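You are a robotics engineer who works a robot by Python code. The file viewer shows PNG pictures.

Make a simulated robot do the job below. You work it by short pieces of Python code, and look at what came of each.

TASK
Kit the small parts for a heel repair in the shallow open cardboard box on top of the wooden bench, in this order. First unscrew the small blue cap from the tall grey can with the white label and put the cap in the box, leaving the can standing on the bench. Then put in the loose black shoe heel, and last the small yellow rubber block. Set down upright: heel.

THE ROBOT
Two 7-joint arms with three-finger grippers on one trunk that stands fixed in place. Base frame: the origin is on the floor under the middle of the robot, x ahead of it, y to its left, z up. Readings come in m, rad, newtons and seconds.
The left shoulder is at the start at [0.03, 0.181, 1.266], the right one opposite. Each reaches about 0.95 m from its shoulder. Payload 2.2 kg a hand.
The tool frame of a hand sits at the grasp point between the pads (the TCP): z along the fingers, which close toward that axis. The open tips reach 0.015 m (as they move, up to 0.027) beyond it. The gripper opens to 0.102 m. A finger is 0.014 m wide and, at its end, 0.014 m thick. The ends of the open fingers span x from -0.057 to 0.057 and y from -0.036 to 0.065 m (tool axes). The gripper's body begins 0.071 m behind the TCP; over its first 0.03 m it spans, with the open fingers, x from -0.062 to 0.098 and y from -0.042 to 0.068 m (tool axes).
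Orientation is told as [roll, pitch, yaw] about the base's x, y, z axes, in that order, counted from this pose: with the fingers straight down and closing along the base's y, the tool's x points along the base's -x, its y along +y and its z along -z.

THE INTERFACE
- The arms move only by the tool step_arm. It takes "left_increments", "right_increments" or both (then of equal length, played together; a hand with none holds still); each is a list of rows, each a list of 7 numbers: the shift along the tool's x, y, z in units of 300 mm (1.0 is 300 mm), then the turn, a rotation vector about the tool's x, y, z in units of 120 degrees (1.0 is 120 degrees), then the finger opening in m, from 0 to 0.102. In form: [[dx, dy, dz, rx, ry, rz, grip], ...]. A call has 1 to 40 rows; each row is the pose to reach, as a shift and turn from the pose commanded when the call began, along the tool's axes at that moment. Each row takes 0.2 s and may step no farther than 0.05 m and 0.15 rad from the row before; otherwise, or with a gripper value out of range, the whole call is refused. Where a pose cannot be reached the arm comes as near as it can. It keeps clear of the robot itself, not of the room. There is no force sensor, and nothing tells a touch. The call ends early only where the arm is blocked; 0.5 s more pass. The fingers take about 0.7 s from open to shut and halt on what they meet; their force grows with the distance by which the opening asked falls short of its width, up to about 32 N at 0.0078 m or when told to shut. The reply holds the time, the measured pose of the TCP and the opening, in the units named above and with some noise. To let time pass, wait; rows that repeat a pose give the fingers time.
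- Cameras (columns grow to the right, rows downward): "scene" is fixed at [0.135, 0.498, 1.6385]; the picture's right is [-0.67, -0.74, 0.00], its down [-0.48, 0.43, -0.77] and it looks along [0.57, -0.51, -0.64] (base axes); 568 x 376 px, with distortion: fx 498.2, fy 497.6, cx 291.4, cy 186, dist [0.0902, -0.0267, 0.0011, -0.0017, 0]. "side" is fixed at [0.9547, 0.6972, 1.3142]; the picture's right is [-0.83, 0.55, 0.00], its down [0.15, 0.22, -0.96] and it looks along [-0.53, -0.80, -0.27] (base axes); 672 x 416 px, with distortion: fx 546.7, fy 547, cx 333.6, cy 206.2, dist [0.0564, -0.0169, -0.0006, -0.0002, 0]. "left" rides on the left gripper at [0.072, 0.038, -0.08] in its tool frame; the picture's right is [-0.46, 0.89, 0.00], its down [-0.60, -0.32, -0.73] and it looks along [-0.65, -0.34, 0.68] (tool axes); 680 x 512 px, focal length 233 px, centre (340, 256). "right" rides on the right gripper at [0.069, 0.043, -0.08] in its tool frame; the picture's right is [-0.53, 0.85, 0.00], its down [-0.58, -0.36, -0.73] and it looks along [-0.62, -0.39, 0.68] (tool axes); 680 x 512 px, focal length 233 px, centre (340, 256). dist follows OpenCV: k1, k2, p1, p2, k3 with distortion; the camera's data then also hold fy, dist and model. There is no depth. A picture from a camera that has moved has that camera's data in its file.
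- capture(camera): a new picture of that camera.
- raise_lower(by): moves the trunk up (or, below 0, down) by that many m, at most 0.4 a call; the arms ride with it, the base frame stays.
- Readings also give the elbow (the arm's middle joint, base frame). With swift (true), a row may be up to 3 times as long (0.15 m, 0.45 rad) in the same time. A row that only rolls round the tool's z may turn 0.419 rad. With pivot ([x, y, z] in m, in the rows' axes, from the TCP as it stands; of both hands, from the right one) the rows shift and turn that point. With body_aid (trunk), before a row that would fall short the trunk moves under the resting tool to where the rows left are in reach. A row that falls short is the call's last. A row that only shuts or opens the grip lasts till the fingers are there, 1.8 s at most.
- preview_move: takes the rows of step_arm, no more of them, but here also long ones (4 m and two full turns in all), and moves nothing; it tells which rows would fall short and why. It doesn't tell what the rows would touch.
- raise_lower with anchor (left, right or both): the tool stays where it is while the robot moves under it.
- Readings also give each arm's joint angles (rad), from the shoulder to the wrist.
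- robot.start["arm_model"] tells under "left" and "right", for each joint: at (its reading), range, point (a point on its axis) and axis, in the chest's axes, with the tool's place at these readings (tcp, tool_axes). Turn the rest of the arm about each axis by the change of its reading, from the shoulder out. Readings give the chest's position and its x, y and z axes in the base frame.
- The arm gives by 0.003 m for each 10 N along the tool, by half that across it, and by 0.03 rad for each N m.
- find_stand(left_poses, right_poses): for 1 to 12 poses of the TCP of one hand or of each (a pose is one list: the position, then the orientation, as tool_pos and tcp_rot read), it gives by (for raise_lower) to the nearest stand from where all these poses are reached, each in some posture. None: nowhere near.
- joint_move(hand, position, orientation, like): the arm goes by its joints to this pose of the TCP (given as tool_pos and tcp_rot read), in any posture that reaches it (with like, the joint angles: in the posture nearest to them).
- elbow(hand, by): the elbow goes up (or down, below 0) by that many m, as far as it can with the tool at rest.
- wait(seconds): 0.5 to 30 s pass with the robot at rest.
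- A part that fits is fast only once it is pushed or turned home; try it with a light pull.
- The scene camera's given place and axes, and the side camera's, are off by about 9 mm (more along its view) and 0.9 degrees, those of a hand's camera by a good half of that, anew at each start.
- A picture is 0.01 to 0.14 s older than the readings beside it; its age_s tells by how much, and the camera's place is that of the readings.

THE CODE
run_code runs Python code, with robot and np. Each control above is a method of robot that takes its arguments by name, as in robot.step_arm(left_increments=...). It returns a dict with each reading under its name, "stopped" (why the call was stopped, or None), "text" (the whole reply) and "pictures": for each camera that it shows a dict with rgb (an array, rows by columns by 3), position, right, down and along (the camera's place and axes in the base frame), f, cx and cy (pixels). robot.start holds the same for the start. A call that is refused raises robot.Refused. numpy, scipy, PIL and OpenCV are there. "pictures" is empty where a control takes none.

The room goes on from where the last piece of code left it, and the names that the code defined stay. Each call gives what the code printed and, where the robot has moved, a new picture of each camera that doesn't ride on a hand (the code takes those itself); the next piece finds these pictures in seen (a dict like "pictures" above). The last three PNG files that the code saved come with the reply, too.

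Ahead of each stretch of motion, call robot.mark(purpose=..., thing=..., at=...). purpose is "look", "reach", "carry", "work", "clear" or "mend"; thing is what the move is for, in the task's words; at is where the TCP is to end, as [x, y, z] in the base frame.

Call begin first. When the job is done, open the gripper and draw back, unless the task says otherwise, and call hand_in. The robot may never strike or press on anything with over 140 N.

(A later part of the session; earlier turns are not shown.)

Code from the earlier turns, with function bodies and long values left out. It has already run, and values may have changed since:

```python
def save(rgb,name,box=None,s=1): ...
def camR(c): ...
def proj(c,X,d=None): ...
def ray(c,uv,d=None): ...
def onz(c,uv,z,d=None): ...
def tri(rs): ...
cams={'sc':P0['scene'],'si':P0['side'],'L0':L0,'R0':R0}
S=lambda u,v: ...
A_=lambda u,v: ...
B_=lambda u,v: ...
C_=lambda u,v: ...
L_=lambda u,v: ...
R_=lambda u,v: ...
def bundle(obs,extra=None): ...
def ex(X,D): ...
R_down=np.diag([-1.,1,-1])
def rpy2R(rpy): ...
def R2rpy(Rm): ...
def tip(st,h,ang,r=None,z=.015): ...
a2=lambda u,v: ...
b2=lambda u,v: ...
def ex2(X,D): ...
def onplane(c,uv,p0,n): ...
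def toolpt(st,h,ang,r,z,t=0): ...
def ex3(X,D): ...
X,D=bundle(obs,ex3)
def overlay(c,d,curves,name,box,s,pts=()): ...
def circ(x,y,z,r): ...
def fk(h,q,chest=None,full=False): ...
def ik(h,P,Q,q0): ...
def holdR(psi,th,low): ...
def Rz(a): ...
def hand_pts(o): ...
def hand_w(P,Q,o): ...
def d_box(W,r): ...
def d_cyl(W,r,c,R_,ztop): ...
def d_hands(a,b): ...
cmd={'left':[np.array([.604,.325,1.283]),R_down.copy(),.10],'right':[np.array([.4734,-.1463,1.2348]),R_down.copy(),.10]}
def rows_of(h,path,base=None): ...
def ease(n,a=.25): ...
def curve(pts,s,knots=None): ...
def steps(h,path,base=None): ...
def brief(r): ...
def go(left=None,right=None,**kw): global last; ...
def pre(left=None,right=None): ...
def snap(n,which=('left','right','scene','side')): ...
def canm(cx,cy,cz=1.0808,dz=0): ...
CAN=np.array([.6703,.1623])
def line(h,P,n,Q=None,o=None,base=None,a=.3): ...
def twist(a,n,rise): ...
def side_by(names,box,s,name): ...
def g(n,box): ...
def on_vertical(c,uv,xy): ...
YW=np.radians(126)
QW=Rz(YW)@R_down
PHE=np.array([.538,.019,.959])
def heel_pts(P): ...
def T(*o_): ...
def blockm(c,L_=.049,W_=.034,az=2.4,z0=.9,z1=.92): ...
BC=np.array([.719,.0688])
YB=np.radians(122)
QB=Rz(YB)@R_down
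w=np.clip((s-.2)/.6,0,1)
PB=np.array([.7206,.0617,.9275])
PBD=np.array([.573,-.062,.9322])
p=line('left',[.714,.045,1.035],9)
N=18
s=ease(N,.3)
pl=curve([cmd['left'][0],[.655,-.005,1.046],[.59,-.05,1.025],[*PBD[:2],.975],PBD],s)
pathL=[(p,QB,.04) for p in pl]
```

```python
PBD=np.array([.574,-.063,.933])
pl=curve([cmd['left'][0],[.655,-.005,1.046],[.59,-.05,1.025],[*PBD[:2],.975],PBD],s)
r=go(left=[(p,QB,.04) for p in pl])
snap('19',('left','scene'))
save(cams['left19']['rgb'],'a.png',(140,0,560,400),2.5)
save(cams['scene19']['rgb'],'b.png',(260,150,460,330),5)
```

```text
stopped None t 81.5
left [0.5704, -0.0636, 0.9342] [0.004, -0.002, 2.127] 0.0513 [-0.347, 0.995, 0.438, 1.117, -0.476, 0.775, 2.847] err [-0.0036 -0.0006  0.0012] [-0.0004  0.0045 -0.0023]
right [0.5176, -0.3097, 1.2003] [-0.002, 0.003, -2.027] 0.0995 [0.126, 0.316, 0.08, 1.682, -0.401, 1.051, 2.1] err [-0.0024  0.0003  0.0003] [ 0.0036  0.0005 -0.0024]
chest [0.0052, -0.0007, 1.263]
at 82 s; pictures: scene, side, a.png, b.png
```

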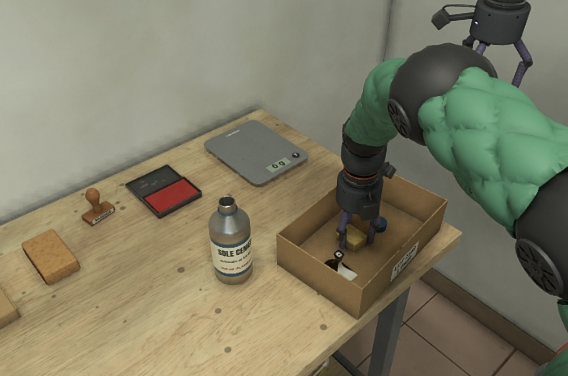

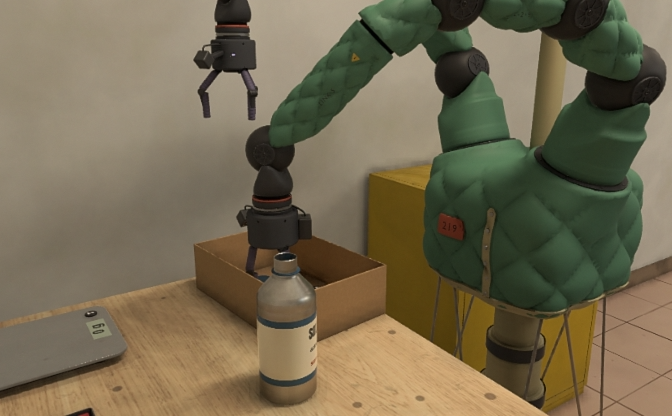

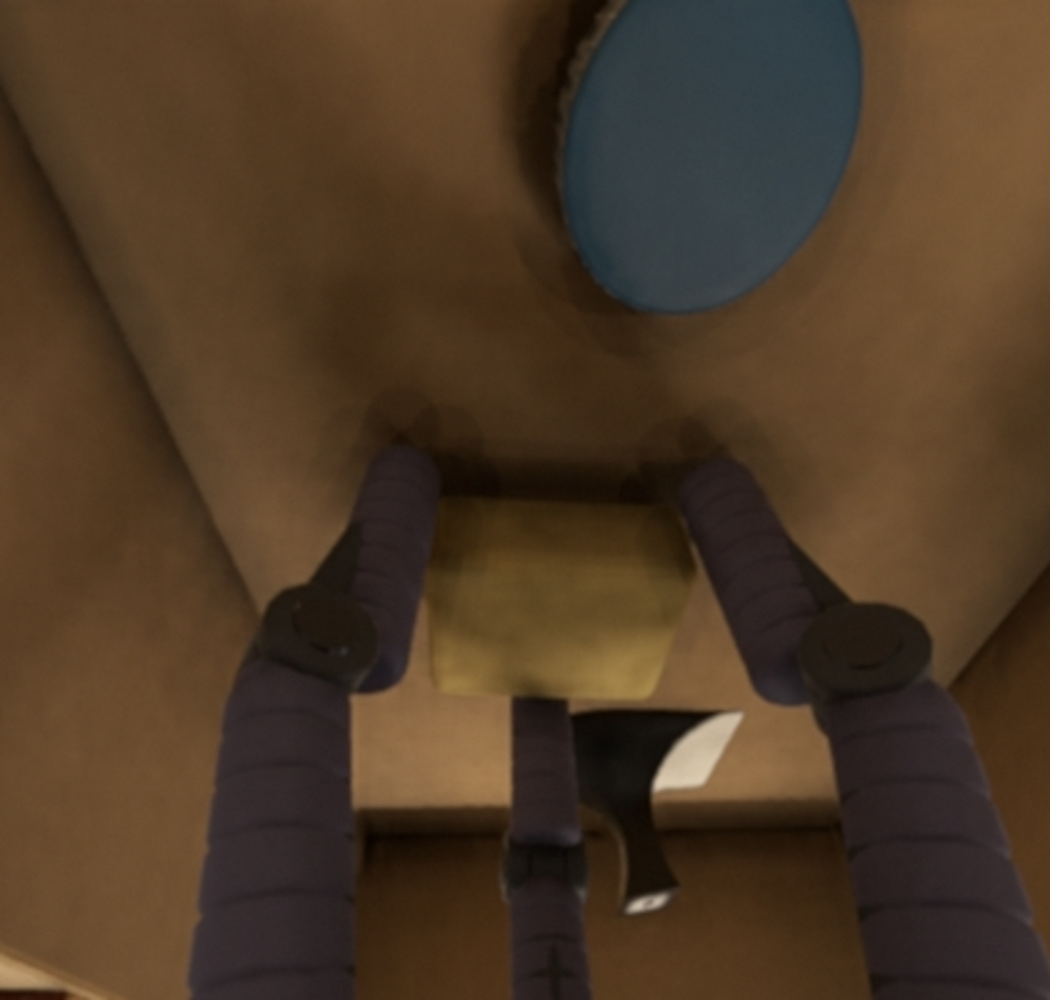

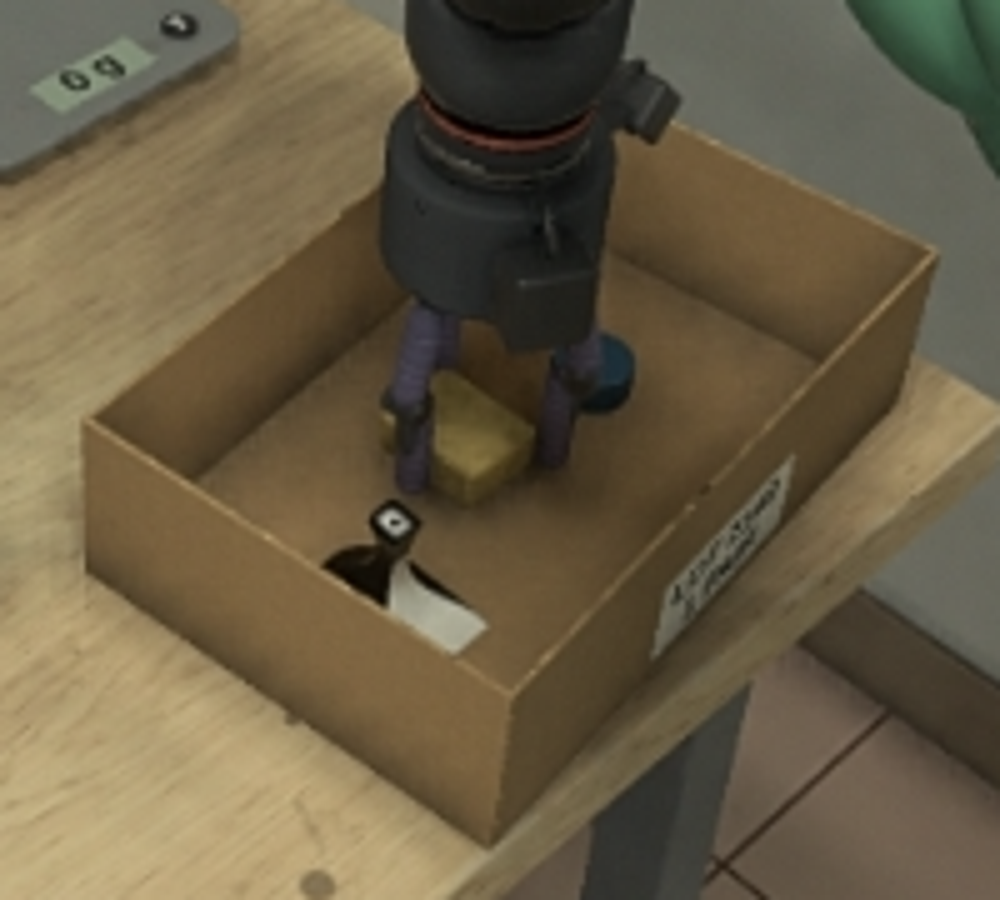

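```python
PE=np.array([.55,0.0,1.17])
N=14;s=ease(N,.3)
pl=curve([PBD,[*PBD[:2],1.0],[.568,-.05,1.08],PE],s)
pathL=[(PBD,QB,.066)]+[(p,QB,.066+(.095-.066)*np.clip((p[2]-1.03)/.12,0,1)) for p in pl]
print([round(d_box(*hand_w(*b)),3) for b in pathL],min(d_hands(hand_w(*b),hand_w(*cmd['right'])) for b in pathL))
robot.mark(purpose='clear',thing='small yellow rubber block',at=PE.tolist())
r=go(left=pathL)
snap('20')
save(cams['left20']['rgb'],'a.png',None,2)
side_by(['sc','scene20'],(190,140,470,330),2.8,'b.png')
side_by(['si','side20'],(180,210,420,416),3,'c.png')
```

```text
[np.float64(0.022), np.float64(0.022), np.float64(0.022), np.float64(0.023), np.float64(0.031), np.float64(0.032), np.float64(0.044), np.float64(0.063), np.float64(0.084), np.float64(0.106), np.float64(0.128), np.float64(0.147), np.float64(0.159), np.float64(0.166), np.float64(0.17)] 0.10035324247366778
stopped None t 86.8
left [0.5491, -0.0004, 1.1709] [-0.002, -0.004, 2.129] 0.0926 [-0.4, 0.524, 0.363, 1.351, -0.372, 1.073, 2.737] err [-0.0009 -0.0004  0.0009] [ 0.0045  0.0004 -0.0003]
right [0.5177, -0.3097, 1.2002] [-0.002, 0.003, -2.029] 0.0995 [0.127, 0.318, 0.08, 1.681, -0.401, 1.052, 2.098] err [-0.0023  0.0003  0.0002] [ 0.0036  0.0005 -0.0044]
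chest [0.0049, -0.0003, 1.263]
at 87 s; pictures: scene, side, a.png, b.png, c.png
```

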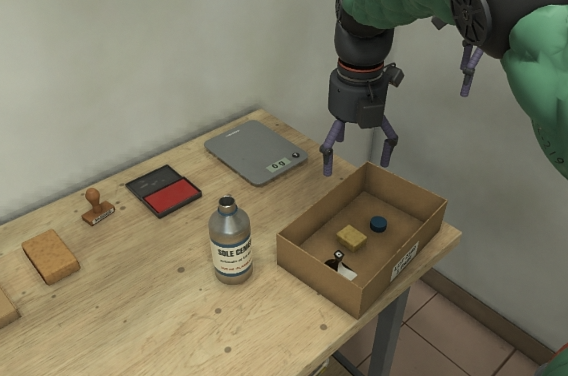

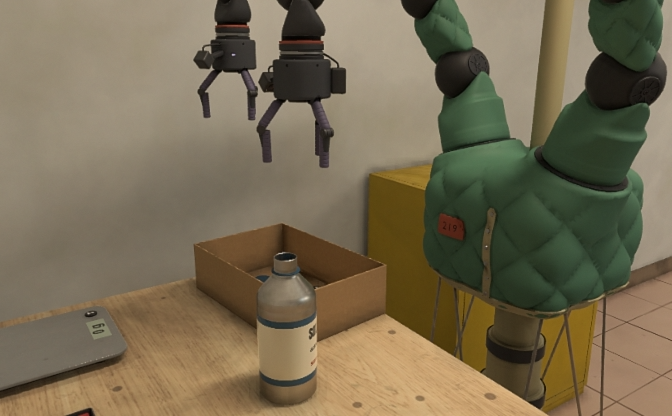

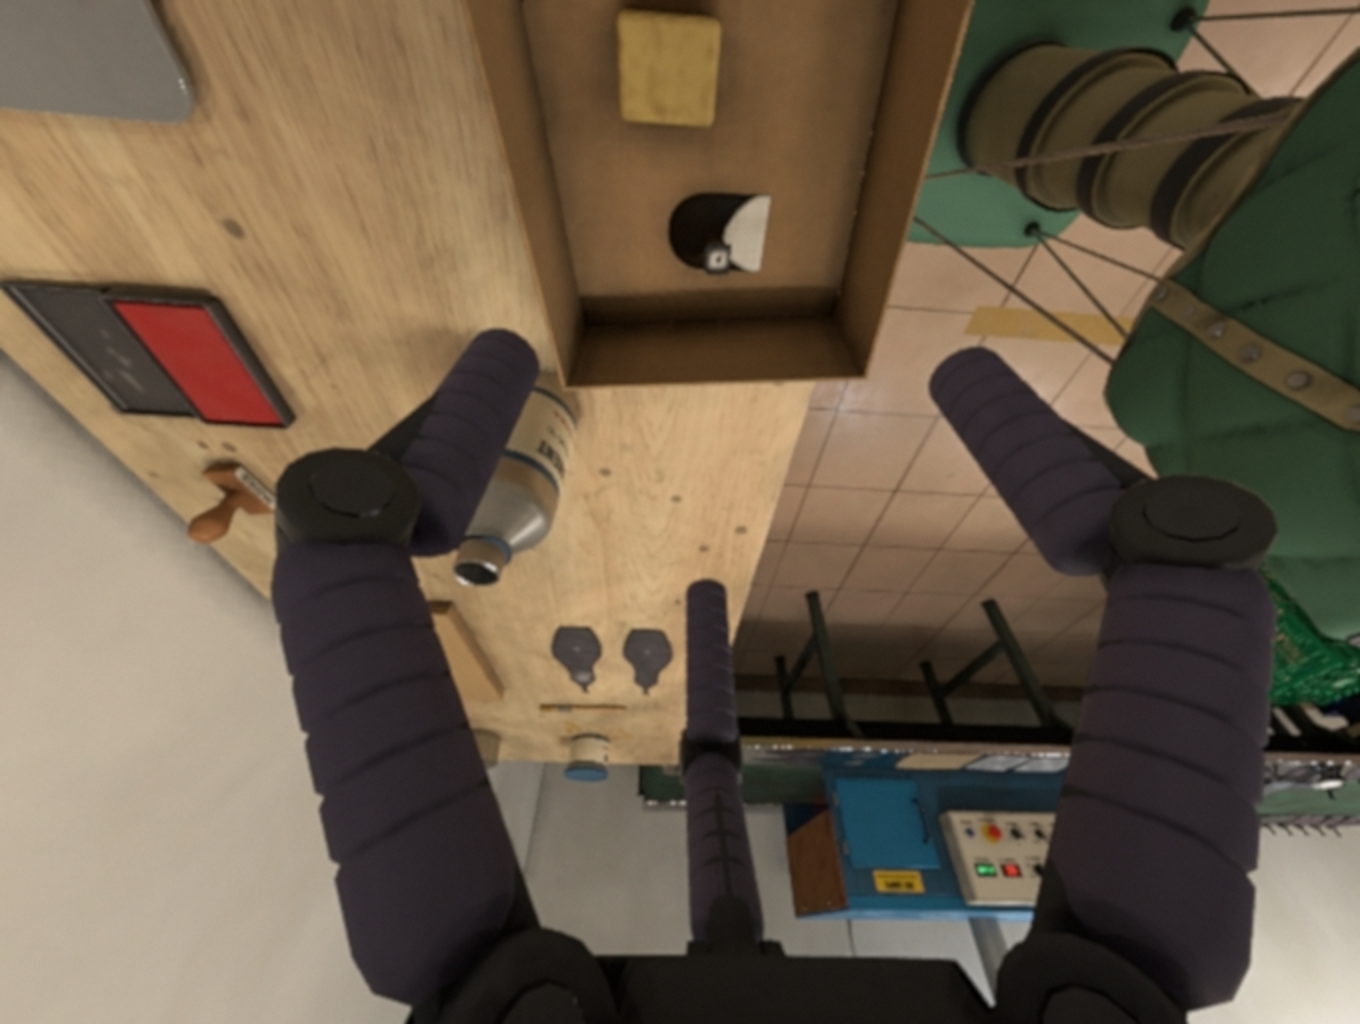

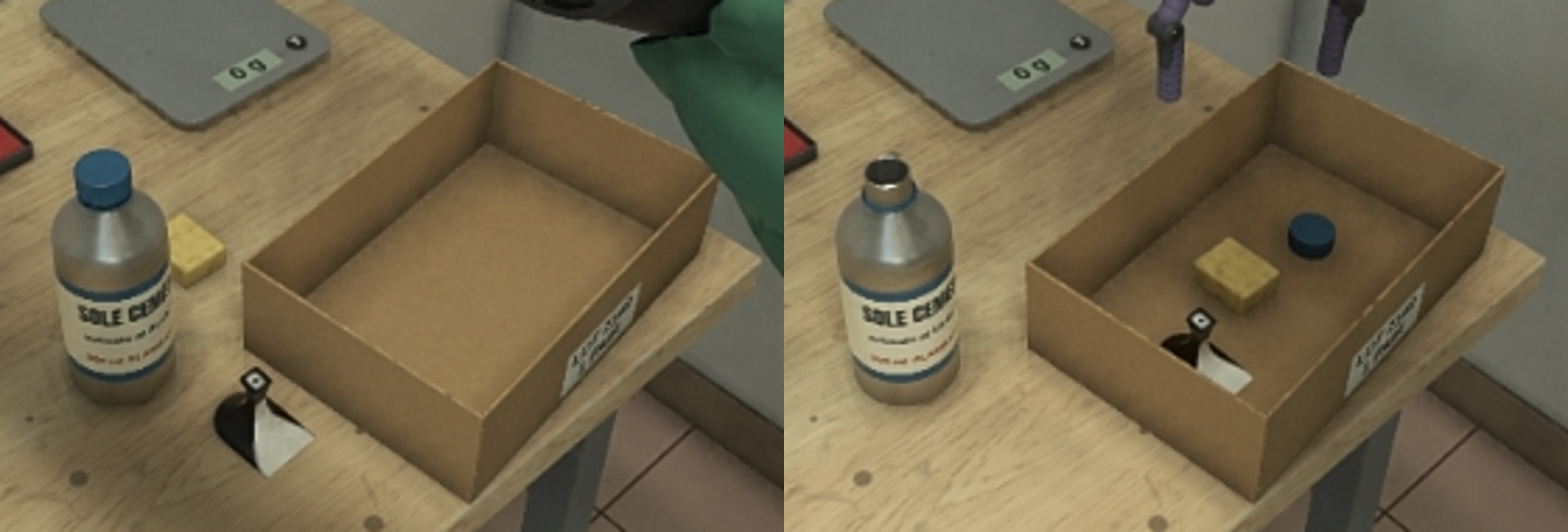

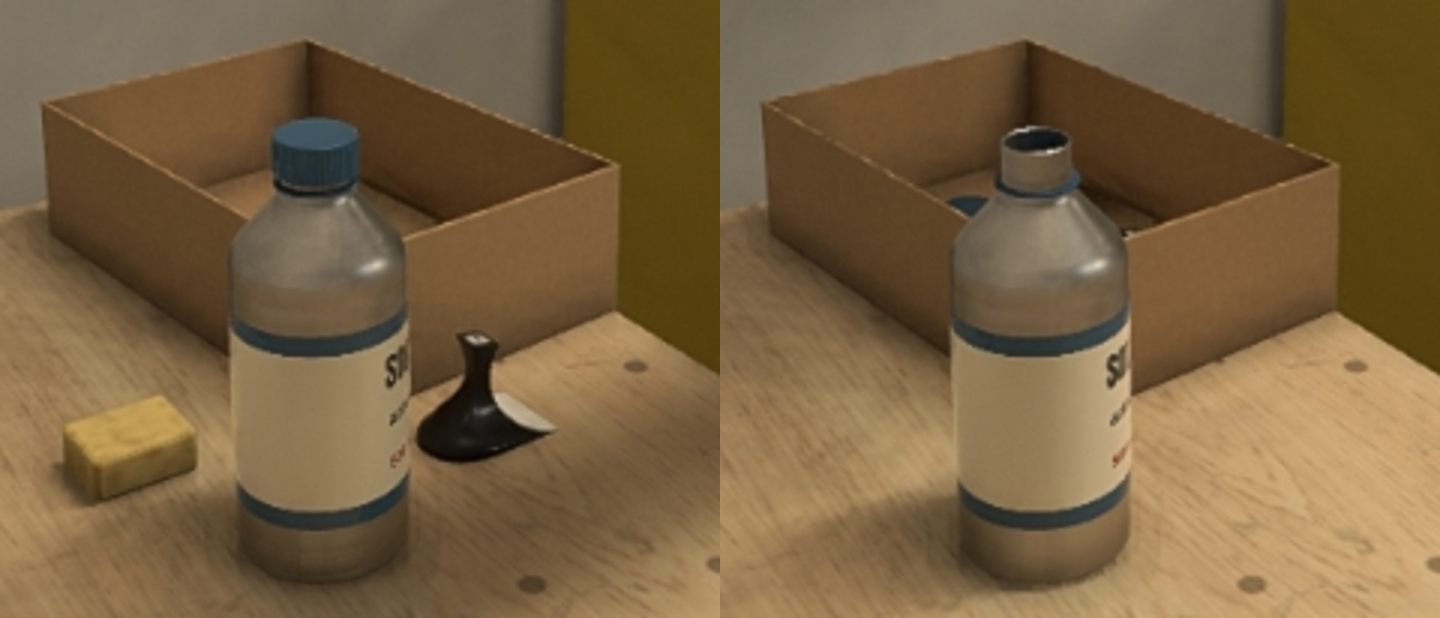

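Request:
hand_in()

```text
Handed in.
```

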